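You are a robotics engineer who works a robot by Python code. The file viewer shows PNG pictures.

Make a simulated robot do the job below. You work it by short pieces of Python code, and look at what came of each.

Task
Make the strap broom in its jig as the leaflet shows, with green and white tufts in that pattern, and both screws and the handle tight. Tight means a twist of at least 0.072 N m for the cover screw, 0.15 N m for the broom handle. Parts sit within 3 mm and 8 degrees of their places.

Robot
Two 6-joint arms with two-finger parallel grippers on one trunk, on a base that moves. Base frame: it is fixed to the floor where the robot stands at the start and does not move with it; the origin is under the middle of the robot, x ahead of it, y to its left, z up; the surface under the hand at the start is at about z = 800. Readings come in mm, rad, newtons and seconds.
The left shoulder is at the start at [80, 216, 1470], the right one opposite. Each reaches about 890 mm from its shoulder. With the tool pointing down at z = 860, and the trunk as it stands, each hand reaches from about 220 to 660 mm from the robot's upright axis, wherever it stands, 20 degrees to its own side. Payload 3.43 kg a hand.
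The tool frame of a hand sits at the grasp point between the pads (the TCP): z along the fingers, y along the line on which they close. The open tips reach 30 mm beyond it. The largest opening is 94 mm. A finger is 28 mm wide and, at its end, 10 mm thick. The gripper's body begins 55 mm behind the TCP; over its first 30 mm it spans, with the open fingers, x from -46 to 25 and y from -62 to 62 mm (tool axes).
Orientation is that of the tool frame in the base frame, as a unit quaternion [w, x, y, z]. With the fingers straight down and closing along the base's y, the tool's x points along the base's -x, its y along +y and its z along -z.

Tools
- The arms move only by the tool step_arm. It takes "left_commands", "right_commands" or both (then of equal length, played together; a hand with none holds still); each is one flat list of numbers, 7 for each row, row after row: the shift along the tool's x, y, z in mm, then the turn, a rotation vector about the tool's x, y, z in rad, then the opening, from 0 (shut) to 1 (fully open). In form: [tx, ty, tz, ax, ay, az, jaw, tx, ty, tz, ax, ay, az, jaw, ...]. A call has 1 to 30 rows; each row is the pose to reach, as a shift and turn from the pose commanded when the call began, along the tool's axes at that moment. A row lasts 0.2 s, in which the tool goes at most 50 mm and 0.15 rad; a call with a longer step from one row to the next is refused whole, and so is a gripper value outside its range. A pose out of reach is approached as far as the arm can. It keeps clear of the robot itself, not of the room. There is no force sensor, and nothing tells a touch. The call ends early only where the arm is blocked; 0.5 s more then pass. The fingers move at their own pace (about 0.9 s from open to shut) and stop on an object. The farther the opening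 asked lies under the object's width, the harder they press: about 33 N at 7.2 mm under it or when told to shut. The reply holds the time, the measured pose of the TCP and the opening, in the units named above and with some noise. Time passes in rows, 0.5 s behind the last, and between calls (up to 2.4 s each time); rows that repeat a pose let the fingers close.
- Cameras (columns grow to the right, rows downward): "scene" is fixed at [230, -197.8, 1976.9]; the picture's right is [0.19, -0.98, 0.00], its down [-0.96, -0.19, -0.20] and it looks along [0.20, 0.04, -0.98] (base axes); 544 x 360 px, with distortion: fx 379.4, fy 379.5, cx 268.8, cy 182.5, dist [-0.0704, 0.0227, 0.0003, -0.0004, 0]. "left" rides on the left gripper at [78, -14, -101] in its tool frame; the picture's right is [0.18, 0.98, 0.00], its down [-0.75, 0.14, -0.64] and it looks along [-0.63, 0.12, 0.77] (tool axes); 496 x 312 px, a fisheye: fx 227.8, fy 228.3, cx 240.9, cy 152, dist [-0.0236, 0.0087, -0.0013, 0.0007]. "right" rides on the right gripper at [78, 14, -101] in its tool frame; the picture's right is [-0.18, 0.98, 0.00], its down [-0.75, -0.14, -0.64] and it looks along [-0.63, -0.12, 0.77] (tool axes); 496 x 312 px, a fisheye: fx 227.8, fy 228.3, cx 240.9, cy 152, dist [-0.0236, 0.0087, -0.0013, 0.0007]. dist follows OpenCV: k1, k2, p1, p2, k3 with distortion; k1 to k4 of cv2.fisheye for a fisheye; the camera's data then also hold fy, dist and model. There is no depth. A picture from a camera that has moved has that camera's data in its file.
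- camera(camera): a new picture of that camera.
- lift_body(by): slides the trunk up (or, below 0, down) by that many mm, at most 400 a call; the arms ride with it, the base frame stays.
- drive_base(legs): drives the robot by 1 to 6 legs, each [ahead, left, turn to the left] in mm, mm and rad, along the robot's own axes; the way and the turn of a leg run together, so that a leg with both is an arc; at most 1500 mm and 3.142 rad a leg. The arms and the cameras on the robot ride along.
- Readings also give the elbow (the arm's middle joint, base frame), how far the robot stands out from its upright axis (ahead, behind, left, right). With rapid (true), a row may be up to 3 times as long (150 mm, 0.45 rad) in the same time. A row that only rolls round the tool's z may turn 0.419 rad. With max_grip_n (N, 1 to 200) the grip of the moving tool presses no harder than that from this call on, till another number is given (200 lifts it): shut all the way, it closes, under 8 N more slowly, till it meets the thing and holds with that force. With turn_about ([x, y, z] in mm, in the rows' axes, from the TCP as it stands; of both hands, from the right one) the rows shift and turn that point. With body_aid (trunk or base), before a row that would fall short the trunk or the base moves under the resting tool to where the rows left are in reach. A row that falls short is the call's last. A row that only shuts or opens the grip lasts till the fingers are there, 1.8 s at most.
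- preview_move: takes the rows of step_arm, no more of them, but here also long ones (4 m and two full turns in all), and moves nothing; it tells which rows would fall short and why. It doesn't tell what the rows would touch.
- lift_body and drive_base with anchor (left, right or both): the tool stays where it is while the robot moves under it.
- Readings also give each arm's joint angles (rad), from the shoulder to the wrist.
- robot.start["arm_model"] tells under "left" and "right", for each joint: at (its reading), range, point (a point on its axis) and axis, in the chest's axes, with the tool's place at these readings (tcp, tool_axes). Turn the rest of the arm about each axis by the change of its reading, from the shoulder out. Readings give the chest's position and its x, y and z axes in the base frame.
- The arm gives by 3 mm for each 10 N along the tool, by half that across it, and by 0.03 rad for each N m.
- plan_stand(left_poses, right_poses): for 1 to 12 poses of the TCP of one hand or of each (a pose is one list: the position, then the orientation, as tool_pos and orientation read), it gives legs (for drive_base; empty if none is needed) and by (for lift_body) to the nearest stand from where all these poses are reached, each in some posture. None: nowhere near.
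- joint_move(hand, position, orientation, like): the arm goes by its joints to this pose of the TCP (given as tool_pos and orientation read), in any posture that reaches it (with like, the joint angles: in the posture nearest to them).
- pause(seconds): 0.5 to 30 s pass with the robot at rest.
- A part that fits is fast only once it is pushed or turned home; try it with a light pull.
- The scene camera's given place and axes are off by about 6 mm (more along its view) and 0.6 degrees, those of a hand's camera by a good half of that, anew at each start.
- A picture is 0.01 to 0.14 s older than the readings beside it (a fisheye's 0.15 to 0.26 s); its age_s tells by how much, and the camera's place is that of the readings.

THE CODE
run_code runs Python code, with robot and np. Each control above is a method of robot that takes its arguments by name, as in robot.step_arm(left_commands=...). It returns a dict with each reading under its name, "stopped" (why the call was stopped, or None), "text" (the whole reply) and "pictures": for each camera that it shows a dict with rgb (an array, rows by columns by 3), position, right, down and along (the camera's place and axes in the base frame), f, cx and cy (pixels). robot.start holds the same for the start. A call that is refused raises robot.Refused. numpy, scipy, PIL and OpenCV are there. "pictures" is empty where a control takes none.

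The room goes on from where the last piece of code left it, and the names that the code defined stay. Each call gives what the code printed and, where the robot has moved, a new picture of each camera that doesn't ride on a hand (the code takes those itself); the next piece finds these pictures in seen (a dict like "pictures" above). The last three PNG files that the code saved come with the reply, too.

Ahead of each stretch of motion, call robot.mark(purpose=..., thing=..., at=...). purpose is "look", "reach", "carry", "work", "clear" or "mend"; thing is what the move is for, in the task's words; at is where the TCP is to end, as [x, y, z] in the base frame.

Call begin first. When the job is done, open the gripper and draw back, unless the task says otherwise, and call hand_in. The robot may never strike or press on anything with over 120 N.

Request:
begin()

```text
The code runs in /workdir/runs/start0.
clock: 0.0
left_tool_pos: [573.3, 107.3, 999.7]
left_orientation: [0.0, -0.001, 1.0, -0.001]
left_width: 93.8
left_joint angles: [-0.216, 0.443, 0.0, 1.393, 0.0, -1.834, 0.218]
left_elbow: [264.6, 172.8, 1159.3]
right_tool_pos: [444.5, -322.8, 998.7]
right_orientation: [0.0, 0.001, 1.0, 0.0]
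right_width: 94.0
right_joint angles: [0.284, 0.101, 0.0, 1.878, 0.0, -1.979, -0.284]
right_elbow: [147.8, -237.9, 1112.9]
trunk travel left (down, up): [-801.0, 39.0]
robot x, y, heading: [-0.0, -2.6, -0.001]
stands out: [620.0, 332.0, 304.0, 384.0]
chest position: [1.2, 0.0, 1469.1]
chest axes: [[1.0, 0.0, -0.0002], [0.0, 1.0, 0.0], [0.0002, 0.0, 1.0]]
at 0 s; pictures: scene
```

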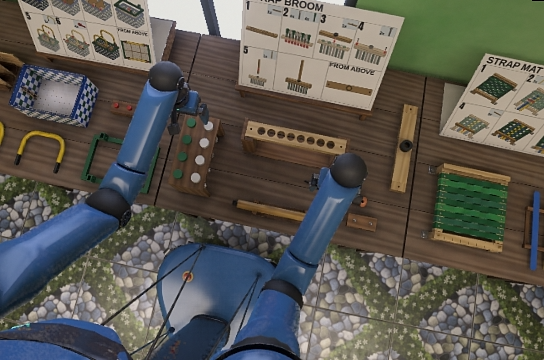

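```python
from PIL import Image
import cv2, json
print(robot.start.keys())
print(robot.start['arm_model'])
def save(p,name,s=3,crop=None):
    im=Image.fromarray(p['rgb'])
    if crop: im=im.crop(crop)
    im=im.resize((int(im.width*s),int(im.height*s)),Image.LANCZOS); im.save(name)
P={}
for c in ['scene','left','right']:
    r=robot.camera(camera=c); P[c]=r['pictures'][c]
    print({k:v for k,v in P[c].items() if k!='rgb'})
    save(P[c],c+'.png',3)
print(r['text'])
```

```text
dict_keys(['stopped', 'text', 'clock', 'left_tool_pos', 'left_orientation', 'left_width', 'left_joint angles', 'left_elbow', 'right_tool_pos', 'right_orientation', 'right_width', 'right_joint angles', 'right_elbow', 'trunk travel left (down, up)', 'robot x, y, heading', 'stands out', 'chest position', 'chest axes', 'pictures', 'arm_model'])
{'left': {'at': [-0.2159, 0.44279, 0.0, 1.39207, 0.00035, -1.83469, 0.21799], 'range': [[-1.8675, 1.8675], [-1.15192, 2.16421], [0.0, 0.0], [0.03491, 2.56563], [-2.86234, 2.86234], [-2.00713, 2.00713], [-3.00197, 3.00197]], 'point': [[79.6, 215.7, 102.1], [79.7, 215.7, 0.2], [125.2, 205.7, -98.0], [264.1, 175.2, -311.4], [369.3, 152.2, -320.5], [572.9, 107.5, -264.1], [573.0, 107.5, -334.1]], 'axis': [[-0.0002, 0.0, 1.0], [-0.2143, -0.9768, 0.0], [0.0, 0.0, 0.0], [-0.2143, -0.9768, 0.0], [-0.9429, 0.2068, -0.2612], [-0.2144, -0.9768, 0.0003], [-0.0003, 0.0004, 1.0]], 'slides': [False, False, False, False, False, False, False], 'tcp': [573.0, 107.4, -469.1], 'tool_axes': [[-1.0, -0.002, -0.0003], [-0.002, 1.0, -0.0004], [0.0003, -0.0004, -1.0]]}, 'right': {'at': [0.28519, 0.10123, 0.0, 1.87832, -0.00017, -1.97938, -0.28501], 'range': [[-1.8675, 1.8675], [-1.15192, 2.16421], [0.0, 0.0], [0.03491, 2.56563], [-2.86234, 2.86234], [-2.00713, 2.00713], [-3.00197, 3.00197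]], 'point': [[79.6, -215.6, 102.1], [79.7, -215.6, 0.2], [90.2, -218.7, -107.9], [150.2, -236.2, -356.6], [253.8, -266.6, -350.2], [443.9, -322.3, -264.3], [444.0, -322.3, -334.3]], 'axis': [[0.0002, 0.0, -1.0], [-0.2813, -0.9596, 0.0], [0.0, 0.0, 0.0], [-0.2813, -0.9596, 0.0], [0.8805, -0.2581, 0.3976], [-0.2813, -0.9596, 0.0001], [0.0002, -0.0001, -1.0]], 'slides': [False, False, False, False, False, False, False], 'tcp': [444.0, -322.4, -469.3], 'tool_axes': [[-1.0, 0.0001, -0.0002], [0.0001, 1.0, -0.0001], [0.0002, -0.0001, -1.0]]}}
{'position': array([ 230. , -197.8, 1976.9]), 'right': array([ 0.1926, -0.9813,  0.    ]), 'down': array([-0.9616, -0.1887, -0.1992]), 'along': array([ 0.1955,  0.0384, -0.98  ]), 'f': 379.4, 'cx': 268.8, 'cy': 182.5, 'fy': 379.5, 'dist': array([-0.0704,  0.0227,  0.0003, -0.0004,  0.    ]), 'model': 'radial', 'age_s': 0.05}
{'position': array([ 494.8,   92.7, 1100.5]), 'right': array([-1.870e-01,  9.823e-01, -1.000e-04]), 'down': array([0.7531, 0.1434, 0.642 ]), 'along': array([ 0.6307,  0.12  , -0.7667]), 'f': 227.8, 'cx': 240.9, 'cy': 152.0, 'fy': 228.3, 'dist': array([-0.0236,  0.0087, -0.0013,  0.0007]), 'model': 'fisheye', 'age_s': 0.247}
{'position': array([ 366.8, -310.1, 1100.1]), 'right': array([ 1.843e-01,  9.829e-01, -6.000e-04]), 'down': array([ 0.7542, -0.141 ,  0.6412]), 'along': array([ 0.6302, -0.1187, -0.7673]), 'f': 227.8, 'cx': 240.9, 'cy': 152.0, 'fy': 228.3, 'dist': array([-0.0236,  0.0087, -0.0013,  0.0007]), 'model': 'fisheye', 'age_s': 0.218}
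taken
at 0 s; pictures: scene.png, left.png, right.png
```

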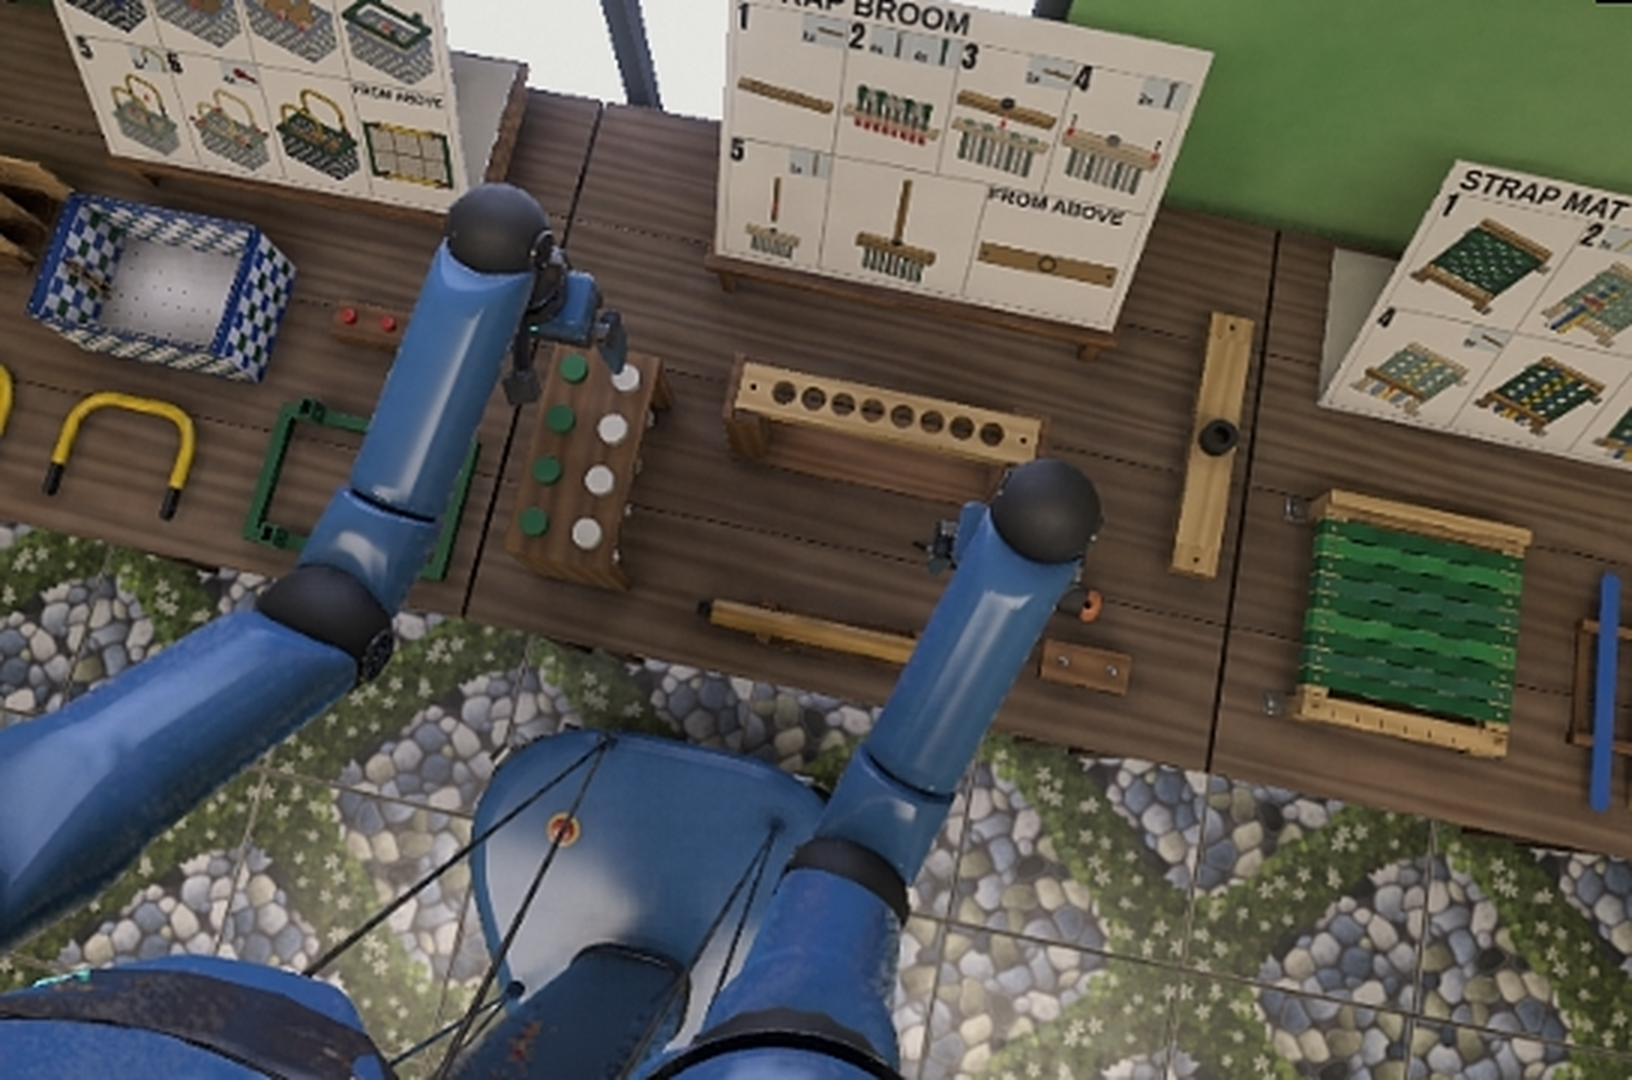

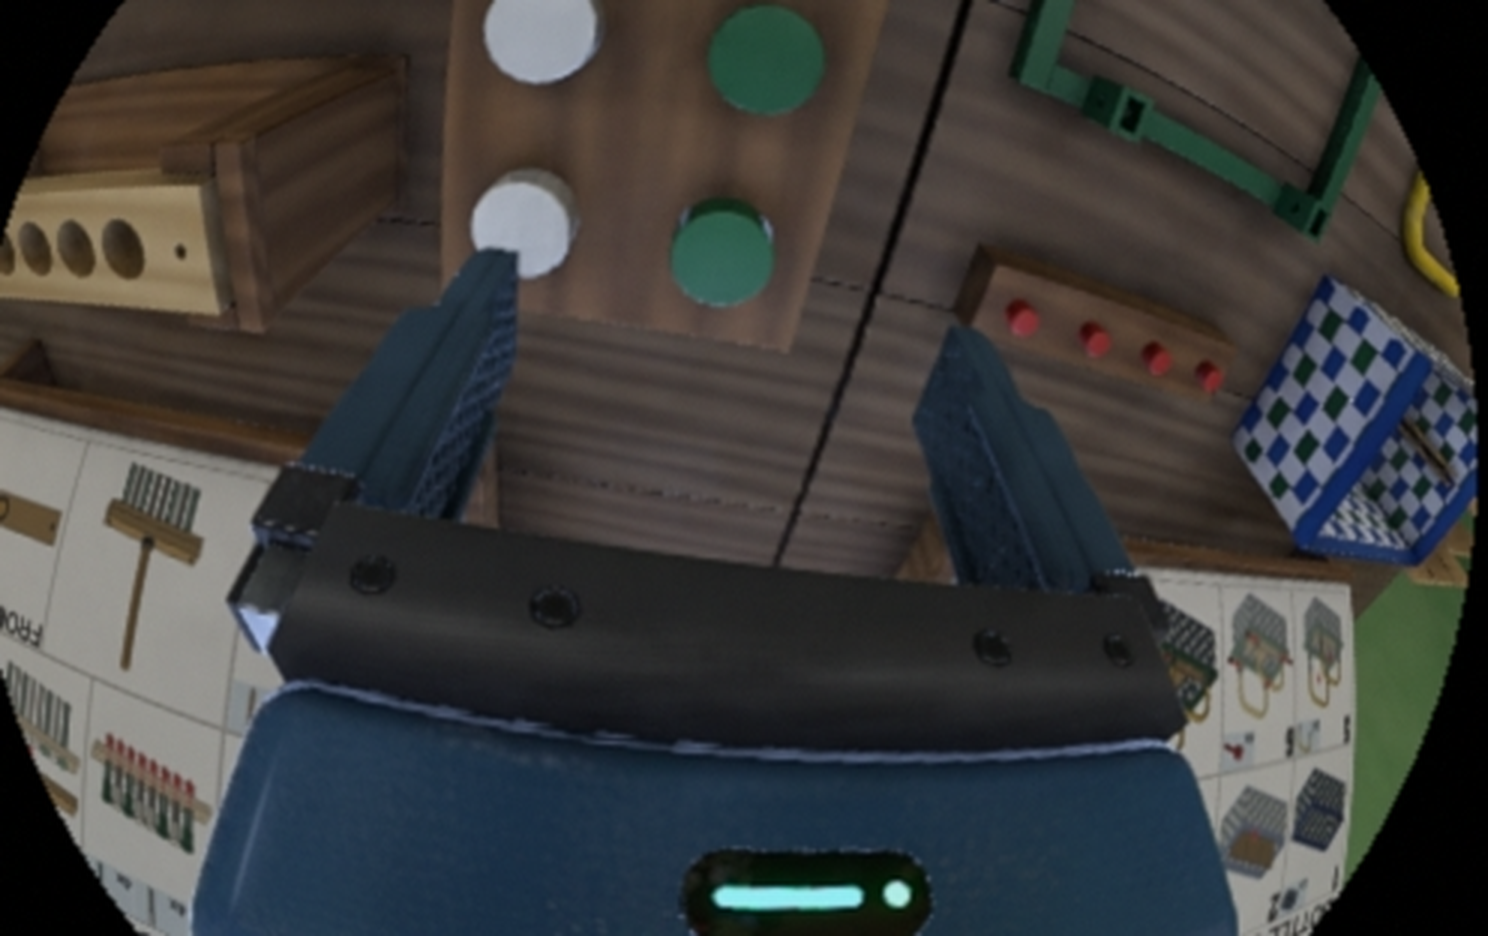

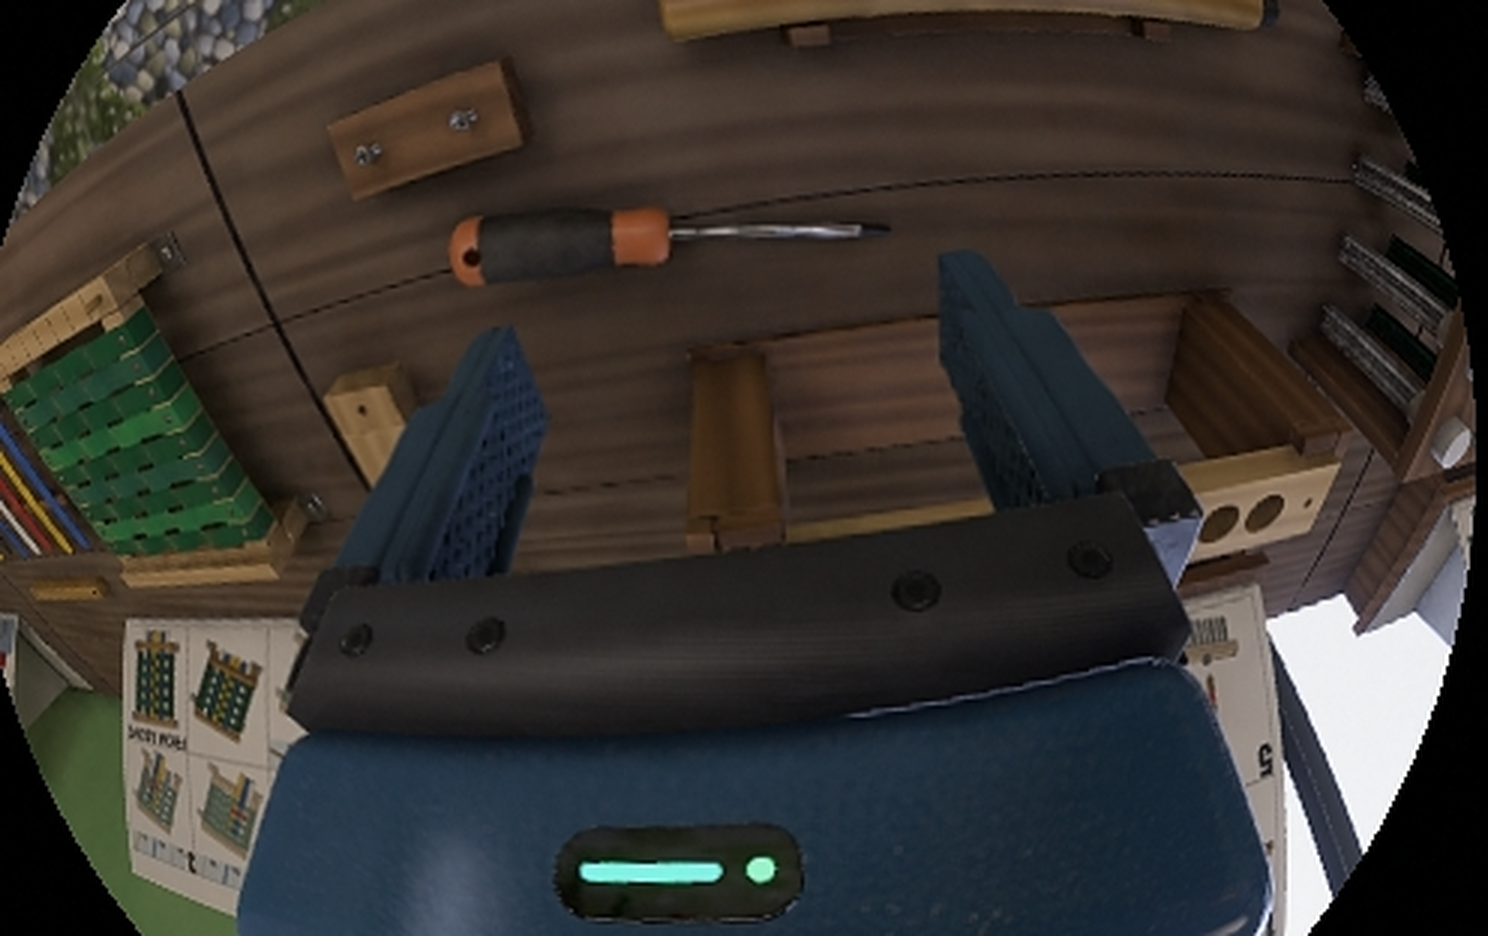

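```python
def avg(c,n=10):
    ims=[]
    for i in range(n):
        p=robot.camera(camera=c)['pictures'][c]; ims.append(p['rgb'].astype(np.float32))
    q=dict(p); q['rgb']=np.clip(np.mean(ims,0),0,255).astype(np.uint8); q['f32']=np.mean(ims,0)
    return q
S0=avg('scene',16); L0=avg('left',10); R0=avg('right',10)
save(S0,'a.png',9,(230,0,410,115))
im=Image.fromarray(L0['rgb']).crop((0,130,130,312)).rotate(180).resize((130*7,182*7),Image.LANCZOS); im.save('b.png')
save(S0,'c.png',6,(160,100,430,245))
```

```text
at 0 s; pictures: a.png, b.png, c.png
```

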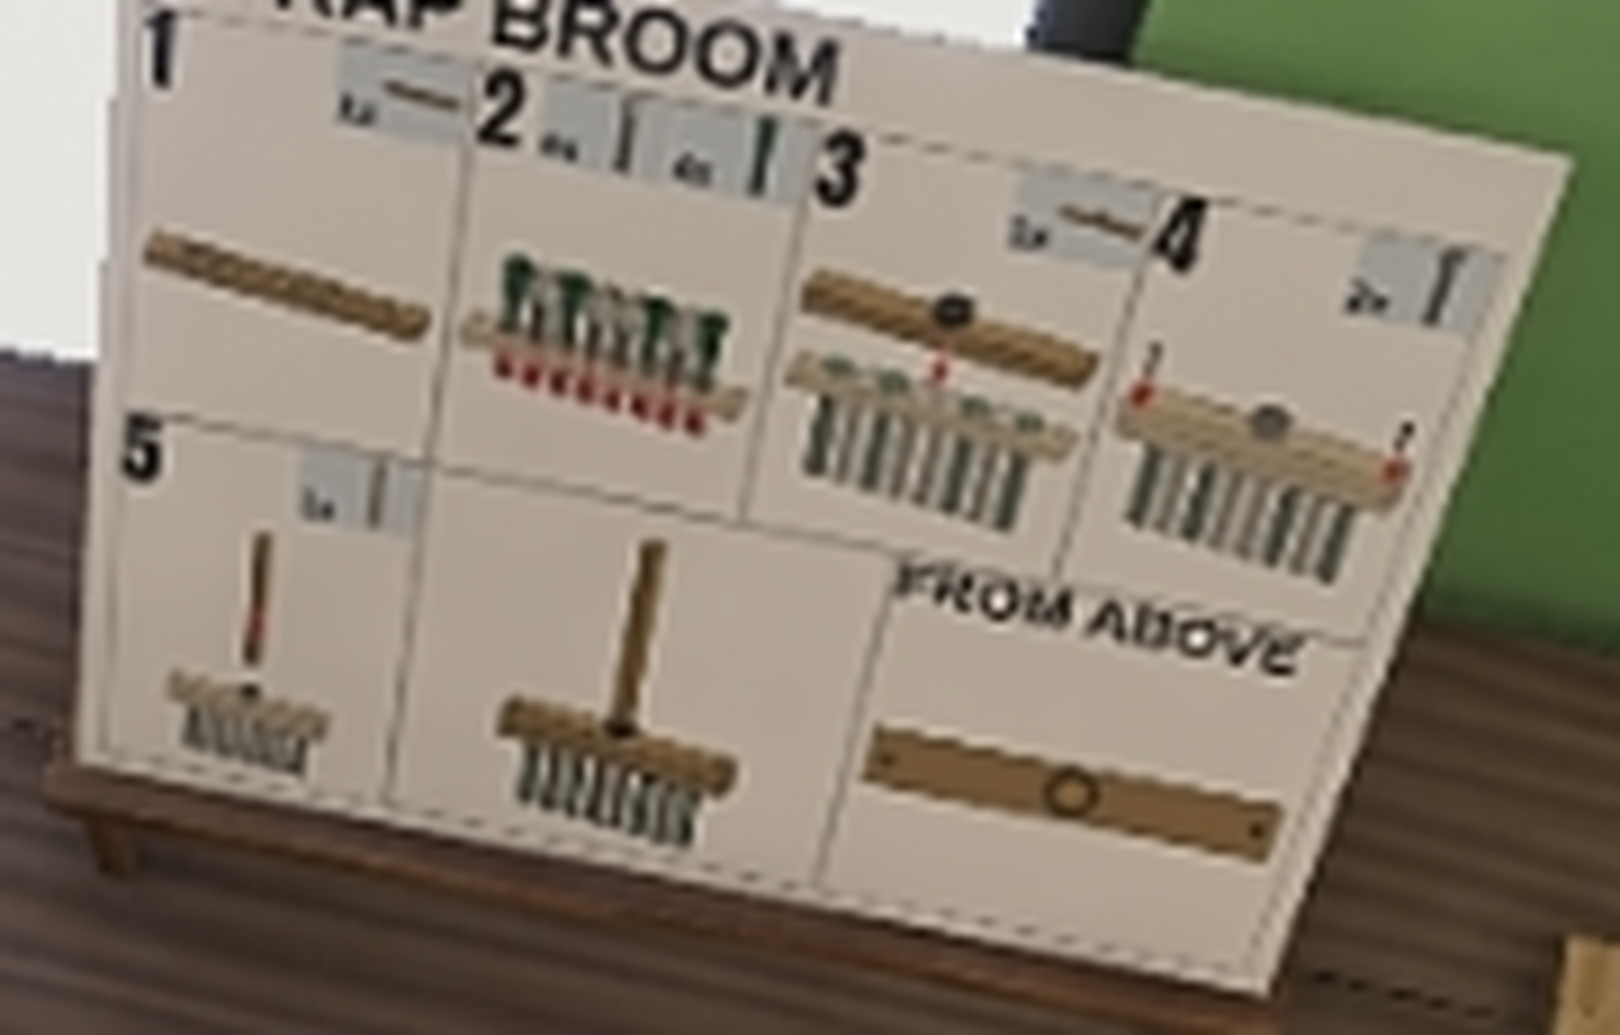

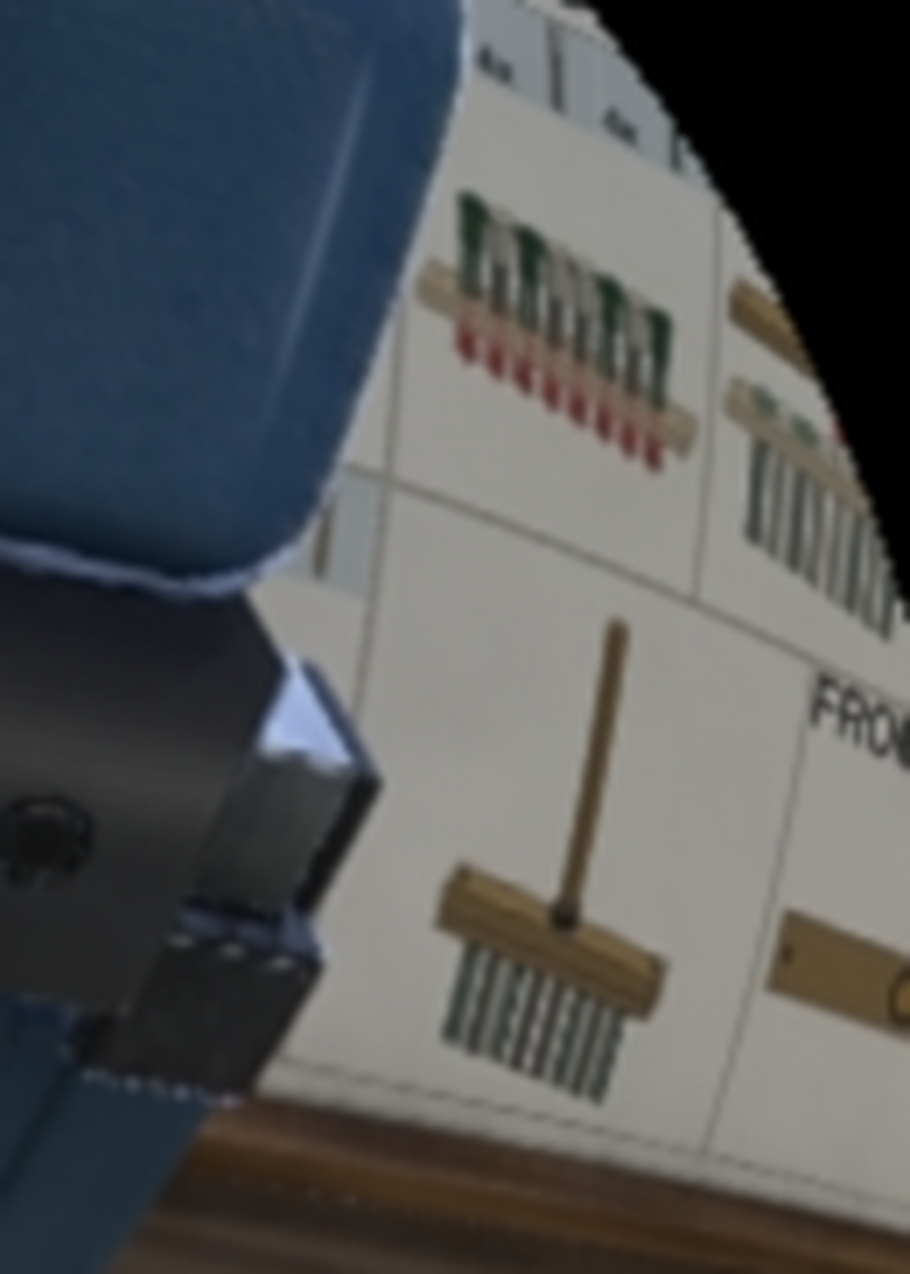

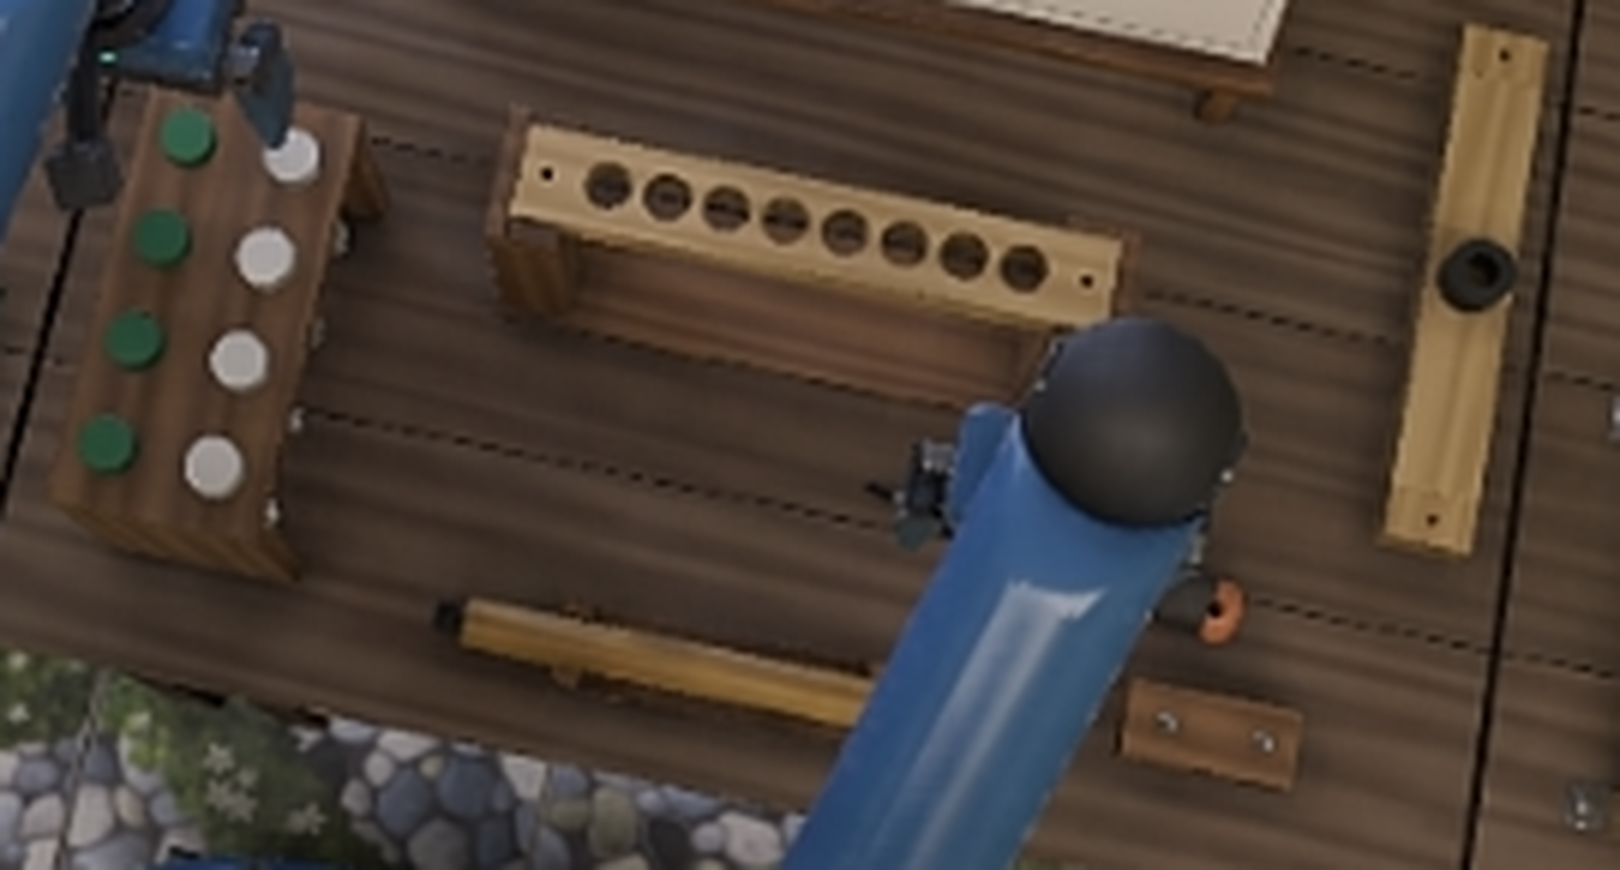

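```python
from scipy.spatial.transform import Rotation as Rot
from scipy.optimize import least_squares
np.set_printoptions(precision=2,suppress=True,linewidth=160)
def camR(p):
    R=np.array([p['right'],p['down'],p['along']]).T
    U,_,Vt=np.linalg.svd(R); return U@Vt
def Kmat(p): return np.array([[p['f'],0,p['cx']],[0,p['fy'],p['cy']],[0,0,1.]])
def ray(p,uv):
    uv=np.array(uv,float).reshape(-1,1,2)
    if p['model']=='fisheye':
        x=(uv[:,0,0]-p['cx'])/p['f']; y=(uv[:,0,1]-p['cy'])/p['fy']; td=np.hypot(x,y); t=td.copy(); k=p['dist']
        for i in range(20): t=td/(1+k[0]*t**2+k[1]*t**4+k[2]*t**6+k[3]*t**8)
        s=np.sin(t)/np.maximum(td,1e-9); d=np.c_[x*s,y*s,np.cos(t)]
    else:
        n=cv2.undistortPoints(uv,Kmat(p),np.array(p['dist'])).reshape(-1,2); d=np.c_[n,np.ones(len(n))]
    d=d@camR(p).T; return d/np.linalg.norm(d,axis=1)[:,None]
def proj(p,X):
    X=np.array(X,float).reshape(-1,3); c=(X-p['position'])@camR(p)
    if p['model']=='fisheye':
        r=np.hypot(c[:,0],c[:,1]); t=np.arctan2(r,c[:,2]); k=p['dist']
        td=t*(1+k[0]*t**2+k[1]*t**4+k[2]*t**6+k[3]*t**8); s=td/np.maximum(r,1e-9)
        return np.c_[p['cx']+p['f']*c[:,0]*s,p['cy']+p['fy']*c[:,1]*s]
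    return cv2.projectPoints(c,np.zeros(3),np.zeros(3),Kmat(p),np.array(p['dist']))[0].reshape(-1,2)
def onz(p,uv,z):
    d=ray(p,uv); t=(z-p['position'][2])/d[:,2]; return p['position']+d*t[:,None]
def tri(obs):
    A=np.zeros((3,3)); b=np.zeros(3)
    for p,uv in obs:
        d=ray(p,uv)[0]; M=np.eye(3)-np.outer(d,d); A+=M; b+=M@p['position']
    X=np.linalg.solve(A,b)
    return X,np.array([np.linalg.norm(proj(p,X)[0]-uv) for p,uv in obs])
def px(x,y,s=3,o=(0,0)): return np.array([(x+.5)/s-.5+o[0],(y+.5)/s-.5+o[1]])
def ortho(p,z,xr,yr,res=0.25,name=None,grid=10,gain=1.0):
    # top-down: up=+x, left=+y
    xs=np.arange(xr[1],xr[0],-res); ys=np.arange(yr[1],yr[0],-res)
    Y,X=np.meshgrid(ys,xs); uv=proj(p,np.c_[X.ravel(),Y.ravel(),np.full(X.size,z)]).astype(np.float32)
    im=cv2.remap(p['rgb'],uv[:,0].reshape(X.shape),uv[:,1].reshape(X.shape),cv2.INTER_CUBIC)
    im=np.clip(im*gain,0,255).astype(np.uint8)
    if grid:
        for x in np.arange(np.ceil(xr[0]/grid)*grid,xr[1],grid):
            r=int(round((xr[1]-x)/res)); cv2.line(im,(0,r),(12,r),(255,255,0),1); cv2.putText(im,'%d'%x,(14,r+4),0,.4,(255,255,0),1)
        for y in np.arange(np.ceil(yr[0]/grid)*grid,yr[1],grid):
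            c=int(round((yr[1]-y)/res)); cv2.line(im,(c,0),(c,12),(255,255,0),1); cv2.putText(im,'%d'%y,(c-14,24),0,.35,(255,255,0),1)
    if name: Image.fromarray(im).save(name)
    return im
o=(160,100)
sc=lambda x,y:px(x,y,6,o)
print('G far',tri([(S0,sc(187,136)),(L0,px(722,258))]))
print('G 2',tri([(S0,sc(161,237)),(L0,px(766,60))]))
print('W far',tri([(S0,sc(291,156)),(L0,px(521,230))]))
print('W 2',tri([(S0,sc(265,257)),(L0,px(540,30))]))
print('screw hole L',tri([(S0,sc(547,174)),(L0,px(181,251)),(R0,px(1308,502))]))
print('hole1',tri([(S0,sc(608,185)),(L0,px(123,248)),(R0,px(1264,513))]))
print('hole2',tri([(S0,sc(667,197)),(L0,px(76,249)),(R0,px(1218,524))]))
print('screw a',tri([(S0,sc(1166,720)),(R0,px(460,120))]))
print('screw b',tri([(S0,sc(1264,741)),(R0,px(366,155))]))
print('cover hole near',tri([(S0,sc(1432,519)),(R0,px(362,410))]))
print('driver hole',tri([(S0,sc(1214,609)),(R0,px(472,258))]))
print('driver tip',tri([(S0,sc(866,487)),(R0,px(890,230))]))
print('handle tip',tri([(S0,sc(437,615)),(R0,px(1277,10))]))
```

```text
G far (array([578.36, 108.29, 905.25]), array([0.34, 1.07]))
G 2 (array([514.51, 103.3 , 934.16]), array([1.4 , 5.57]))
W far (array([570.45,  49.92, 925.96]), array([0.57, 1.94]))
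W 2 (array([514.7 ,  50.42, 932.64]), array([1.1 , 4.27]))
screw hole L (array([581.51, -72.44, 933.77]), array([1.29, 2.13, 1.5 ]))
hole1 (array([ 581.35, -102.93,  933.77]), array([1.25, 2.2 , 1.39]))
hole2 (array([ 581.24, -131.94,  933.93]), array([1.15, 1.6 , 1.53]))
screw a (array([ 396.94, -431.79,  813.28]), array([0.43, 0.97]))
screw b (array([ 396.83, -484.14,  810.29]), array([0.25, 0.53]))
cover hole near (array([ 531.02, -555.28,  809.78]), array([0.26, 0.45]))
driver hole (array([ 459.9 , -447.41,  815.61]), array([0.11, 0.23]))
driver tip (array([ 486.92, -257.84,  814.34]), array([0.65, 1.47]))
handle tip (array([376.28, -55.75, 830.18]), array([0.39, 0.83]))
at 0 s; pictures: none, as the robot has not moved
```

```python
def save(p,name,s=3,crop=None,gain=1.0,gamma=1.0):
    a=(np.clip((p['rgb']/255.)**gamma*gain,0,1)*255).astype(np.uint8)
    im=Image.fromarray(a)
    if crop: im=im.crop(crop)
    im=im.resize((int(im.width*s),int(im.height*s)),Image.BICUBIC); im.save(name)
save(R0,'a.png',9,(380,20,496,200),gamma=.7)
save(L0,'b.png',5,(0,0,300,130),gamma=.7)
save(R0,'c.png',7,(90,0,310,110),gamma=.7)
```

```text
at 0 s; pictures: a.png, b.png, c.png
```

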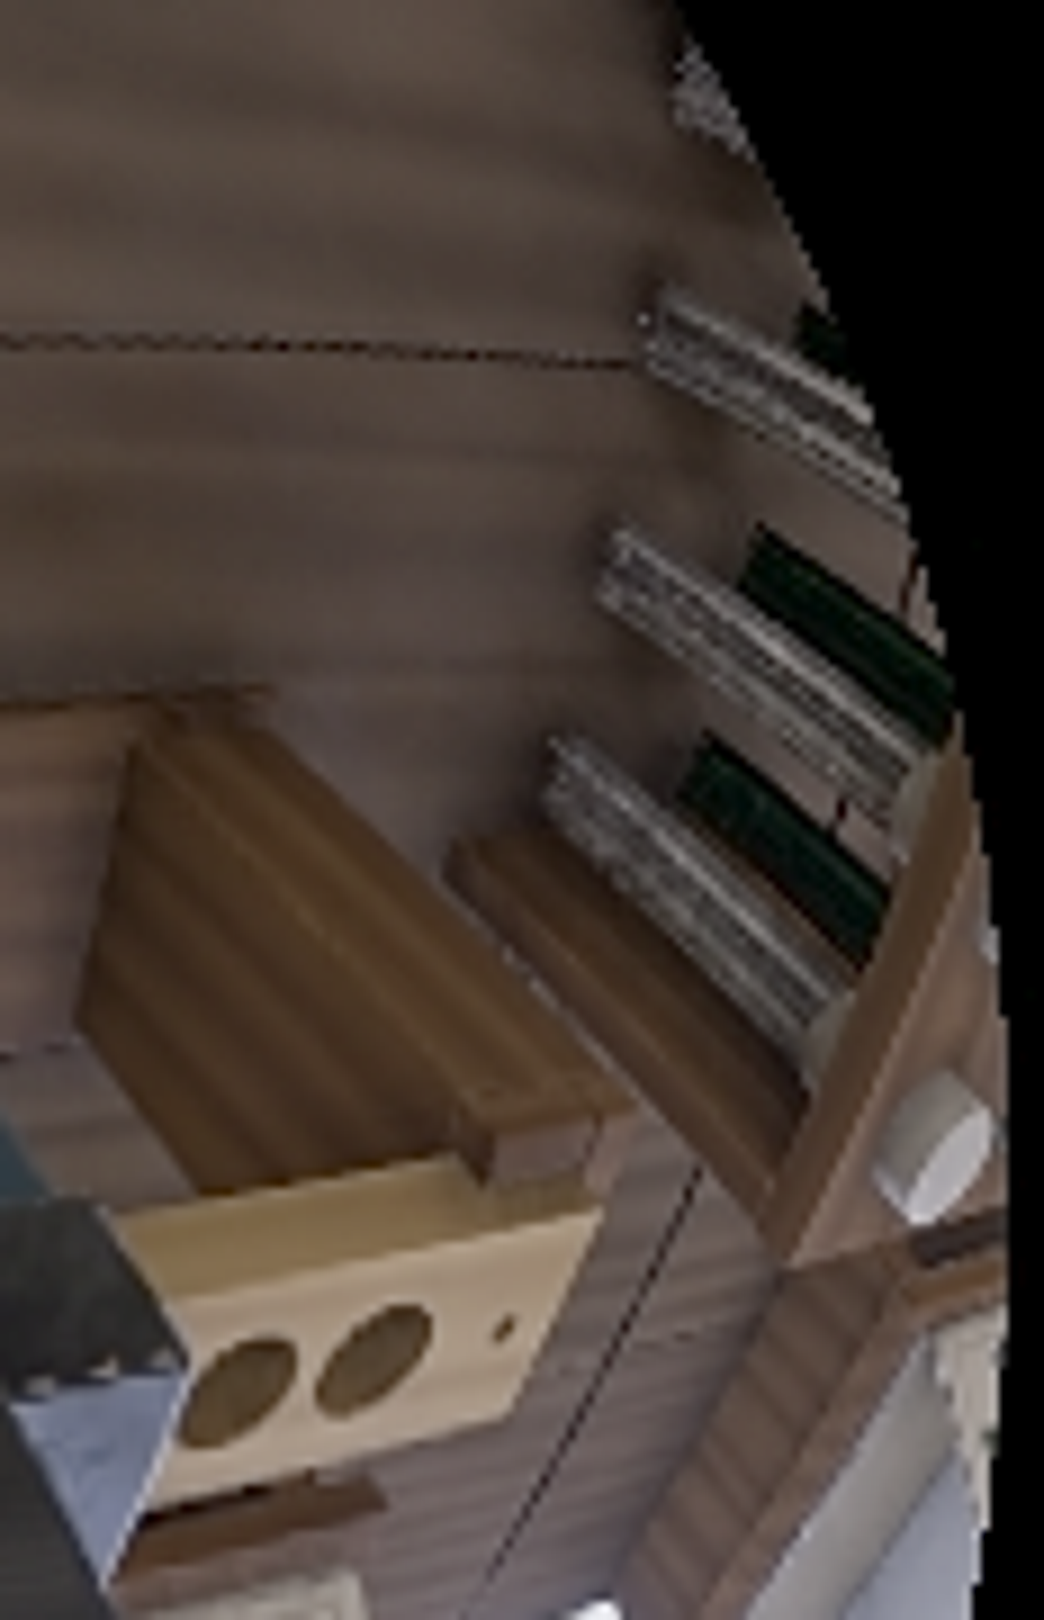

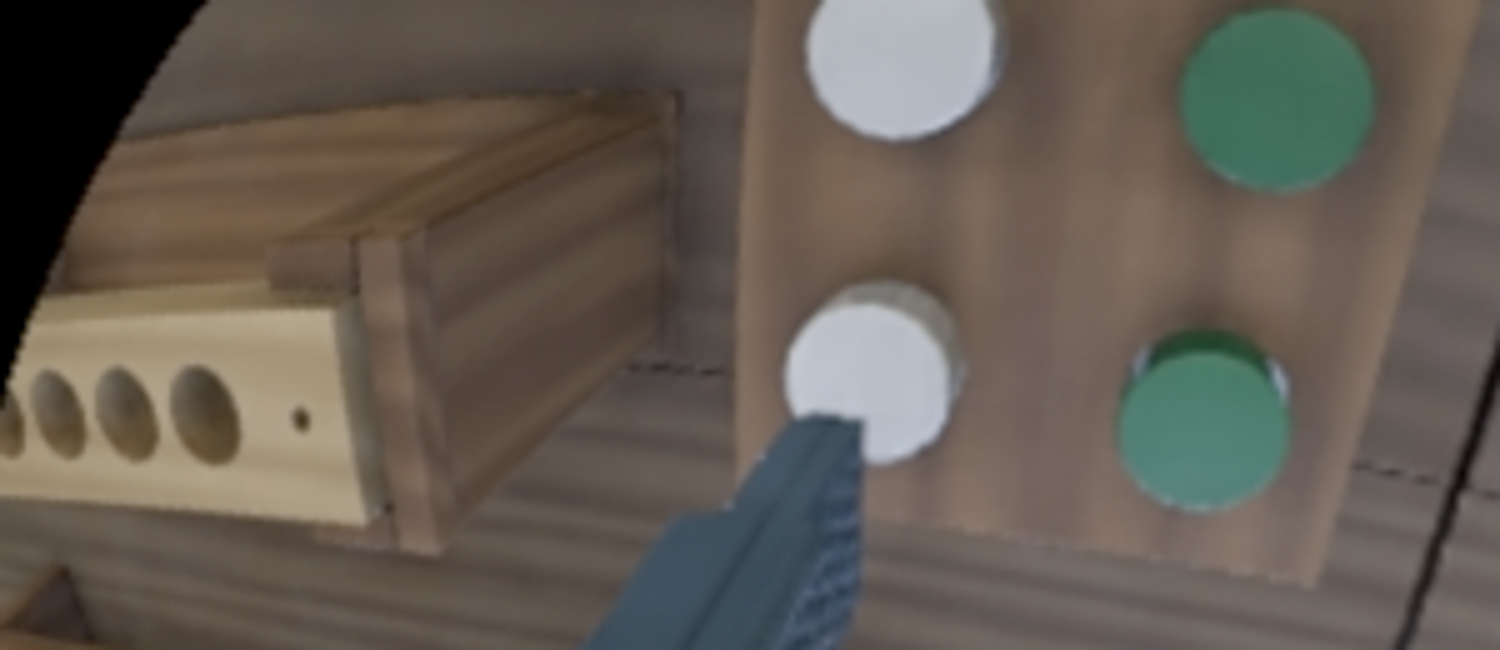

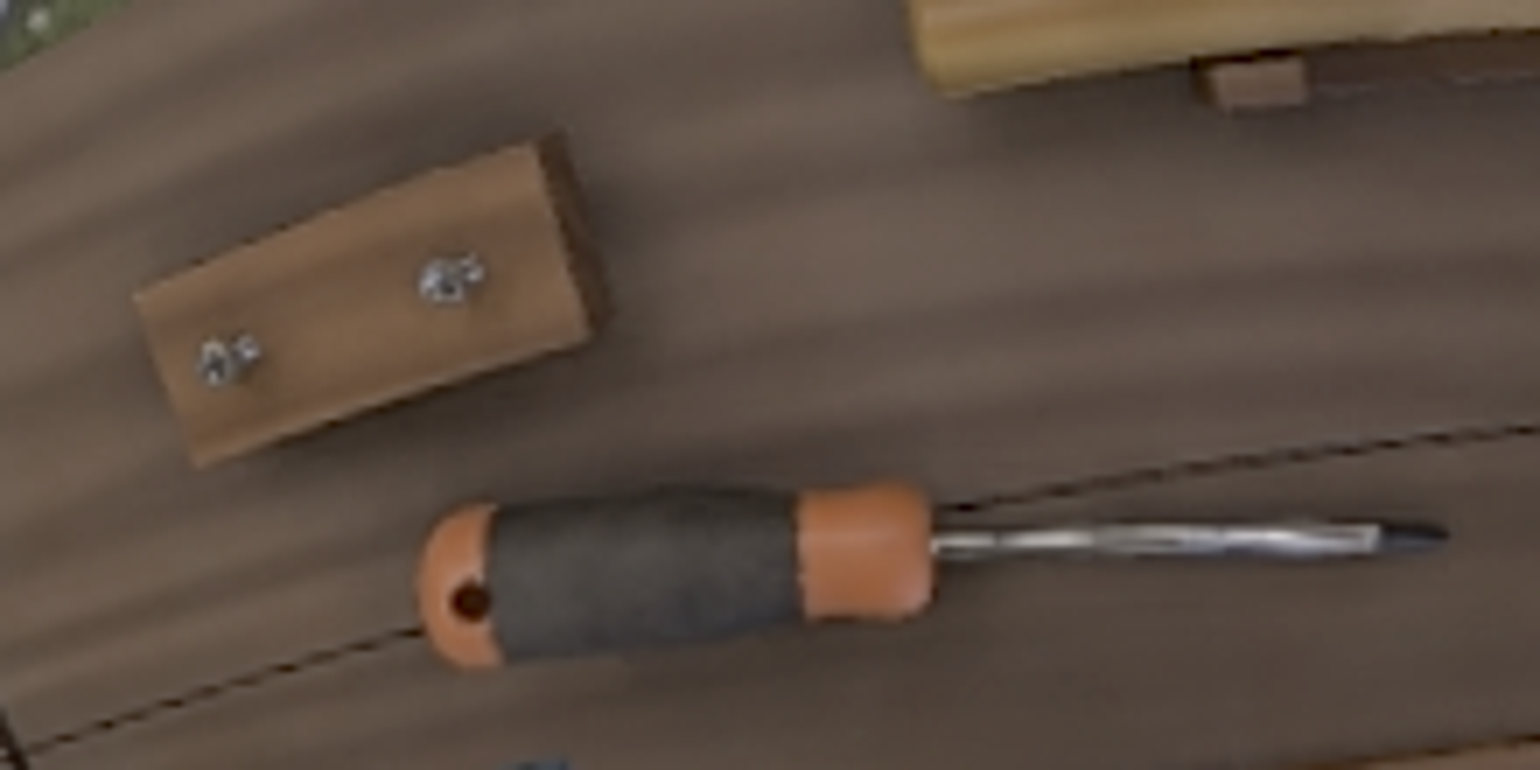

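```python
AM=robot.start['arm_model']
def fk(side,q):
    m=AM[side]; R=np.eye(3); t=np.zeros(3); pts=[]
    for i in range(7):
        a=np.array(m['axis'][i],float); p=np.array(m['point'][i],float)
        pts.append(R@p+t)
        if np.linalg.norm(a)<.1: continue
        Ri=Rot.from_rotvec(a/np.linalg.norm(a)*(q[i]-m['at'][i])).as_matrix()
        t=t+R@(p-Ri@p); R=R@Ri
    T=np.array(m['tool_axes']).T; U,_,Vt=np.linalg.svd(T); T=U@Vt
    return R@np.array(m['tcp'])+t,R@T,pts
IDX=[0,1,3,4,5,6]
def ik(side,P,Rt,chest,q0=None,head=0):
    m=AM[side]; q0=np.array(m['at'] if q0 is None else q0,float)
    Rb=Rot.from_euler('z',head).as_matrix()
    Pc=Rb.T@(np.array(P,float)-chest); Rc=Rb.T@Rt
    def f(x):
        q=np.zeros(7); q[IDX]=x; p,R,_=fk(side,q)
        return np.r_[p-Pc,200*Rot.from_matrix(R@Rc.T).as_rotvec()]
    s=least_squares(f,q0[IDX]); q=np.zeros(7); q[IDX]=s.x
    rg=np.array(m['range']); mar=np.minimum(q-rg[:,0],rg[:,1]-q)[IDX]
    return q,np.linalg.norm(s.fun),mar
def Rdown(yaw=0):  # yaw about base z from the start orientation
    return Rot.from_euler('z',yaw).as_matrix()@np.diag([-1.,1,-1])
def quat(R):
    q=Rot.from_matrix(R).as_quat(); return [q[3],q[0],q[1],q[2]]
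def Rq(q): return Rot.from_quat([q[1],q[2],q[3],q[0]]).as_matrix()
ch=np.array([1.2,0,1469.1])
for dz in [-560,-520,-480,-440,-420,-400,-380,-360,-340,-300,-260,-220]:
    ok=[]
    for r in range(250,700,10):
        q,e,mar=ik('right',[80+r,-216,1469.1+dz],Rdown(0),ch)
        if e<1 and mar.min()>0.02: ok.append(r)
    print(dz,ok[:1],ok[-1:])
# ortho views
ortho(S0,930,(360,640),(-380,160),0.35,'a.png',20,1.2)
ortho(S0,812,(320,820),(-640,0),0.45,'b.png',20,1.2)
ortho(L0,932,(480,640),(-200,160),0.25,'c.png',10,1.2)
```

```text
-560 [250] [580]
-520 [250] [600]
-480 [250] [620]
-440 [470] [640]
-420 [500] [650]
-400 [530] [650]
-380 [560] [660]
-360 [580] [660]
-340 [590] [670]
-300 [620] [670]
-260 [640] [680]
-220 [660] [680]
at 0 s; pictures: a.png, b.png, c.png
```

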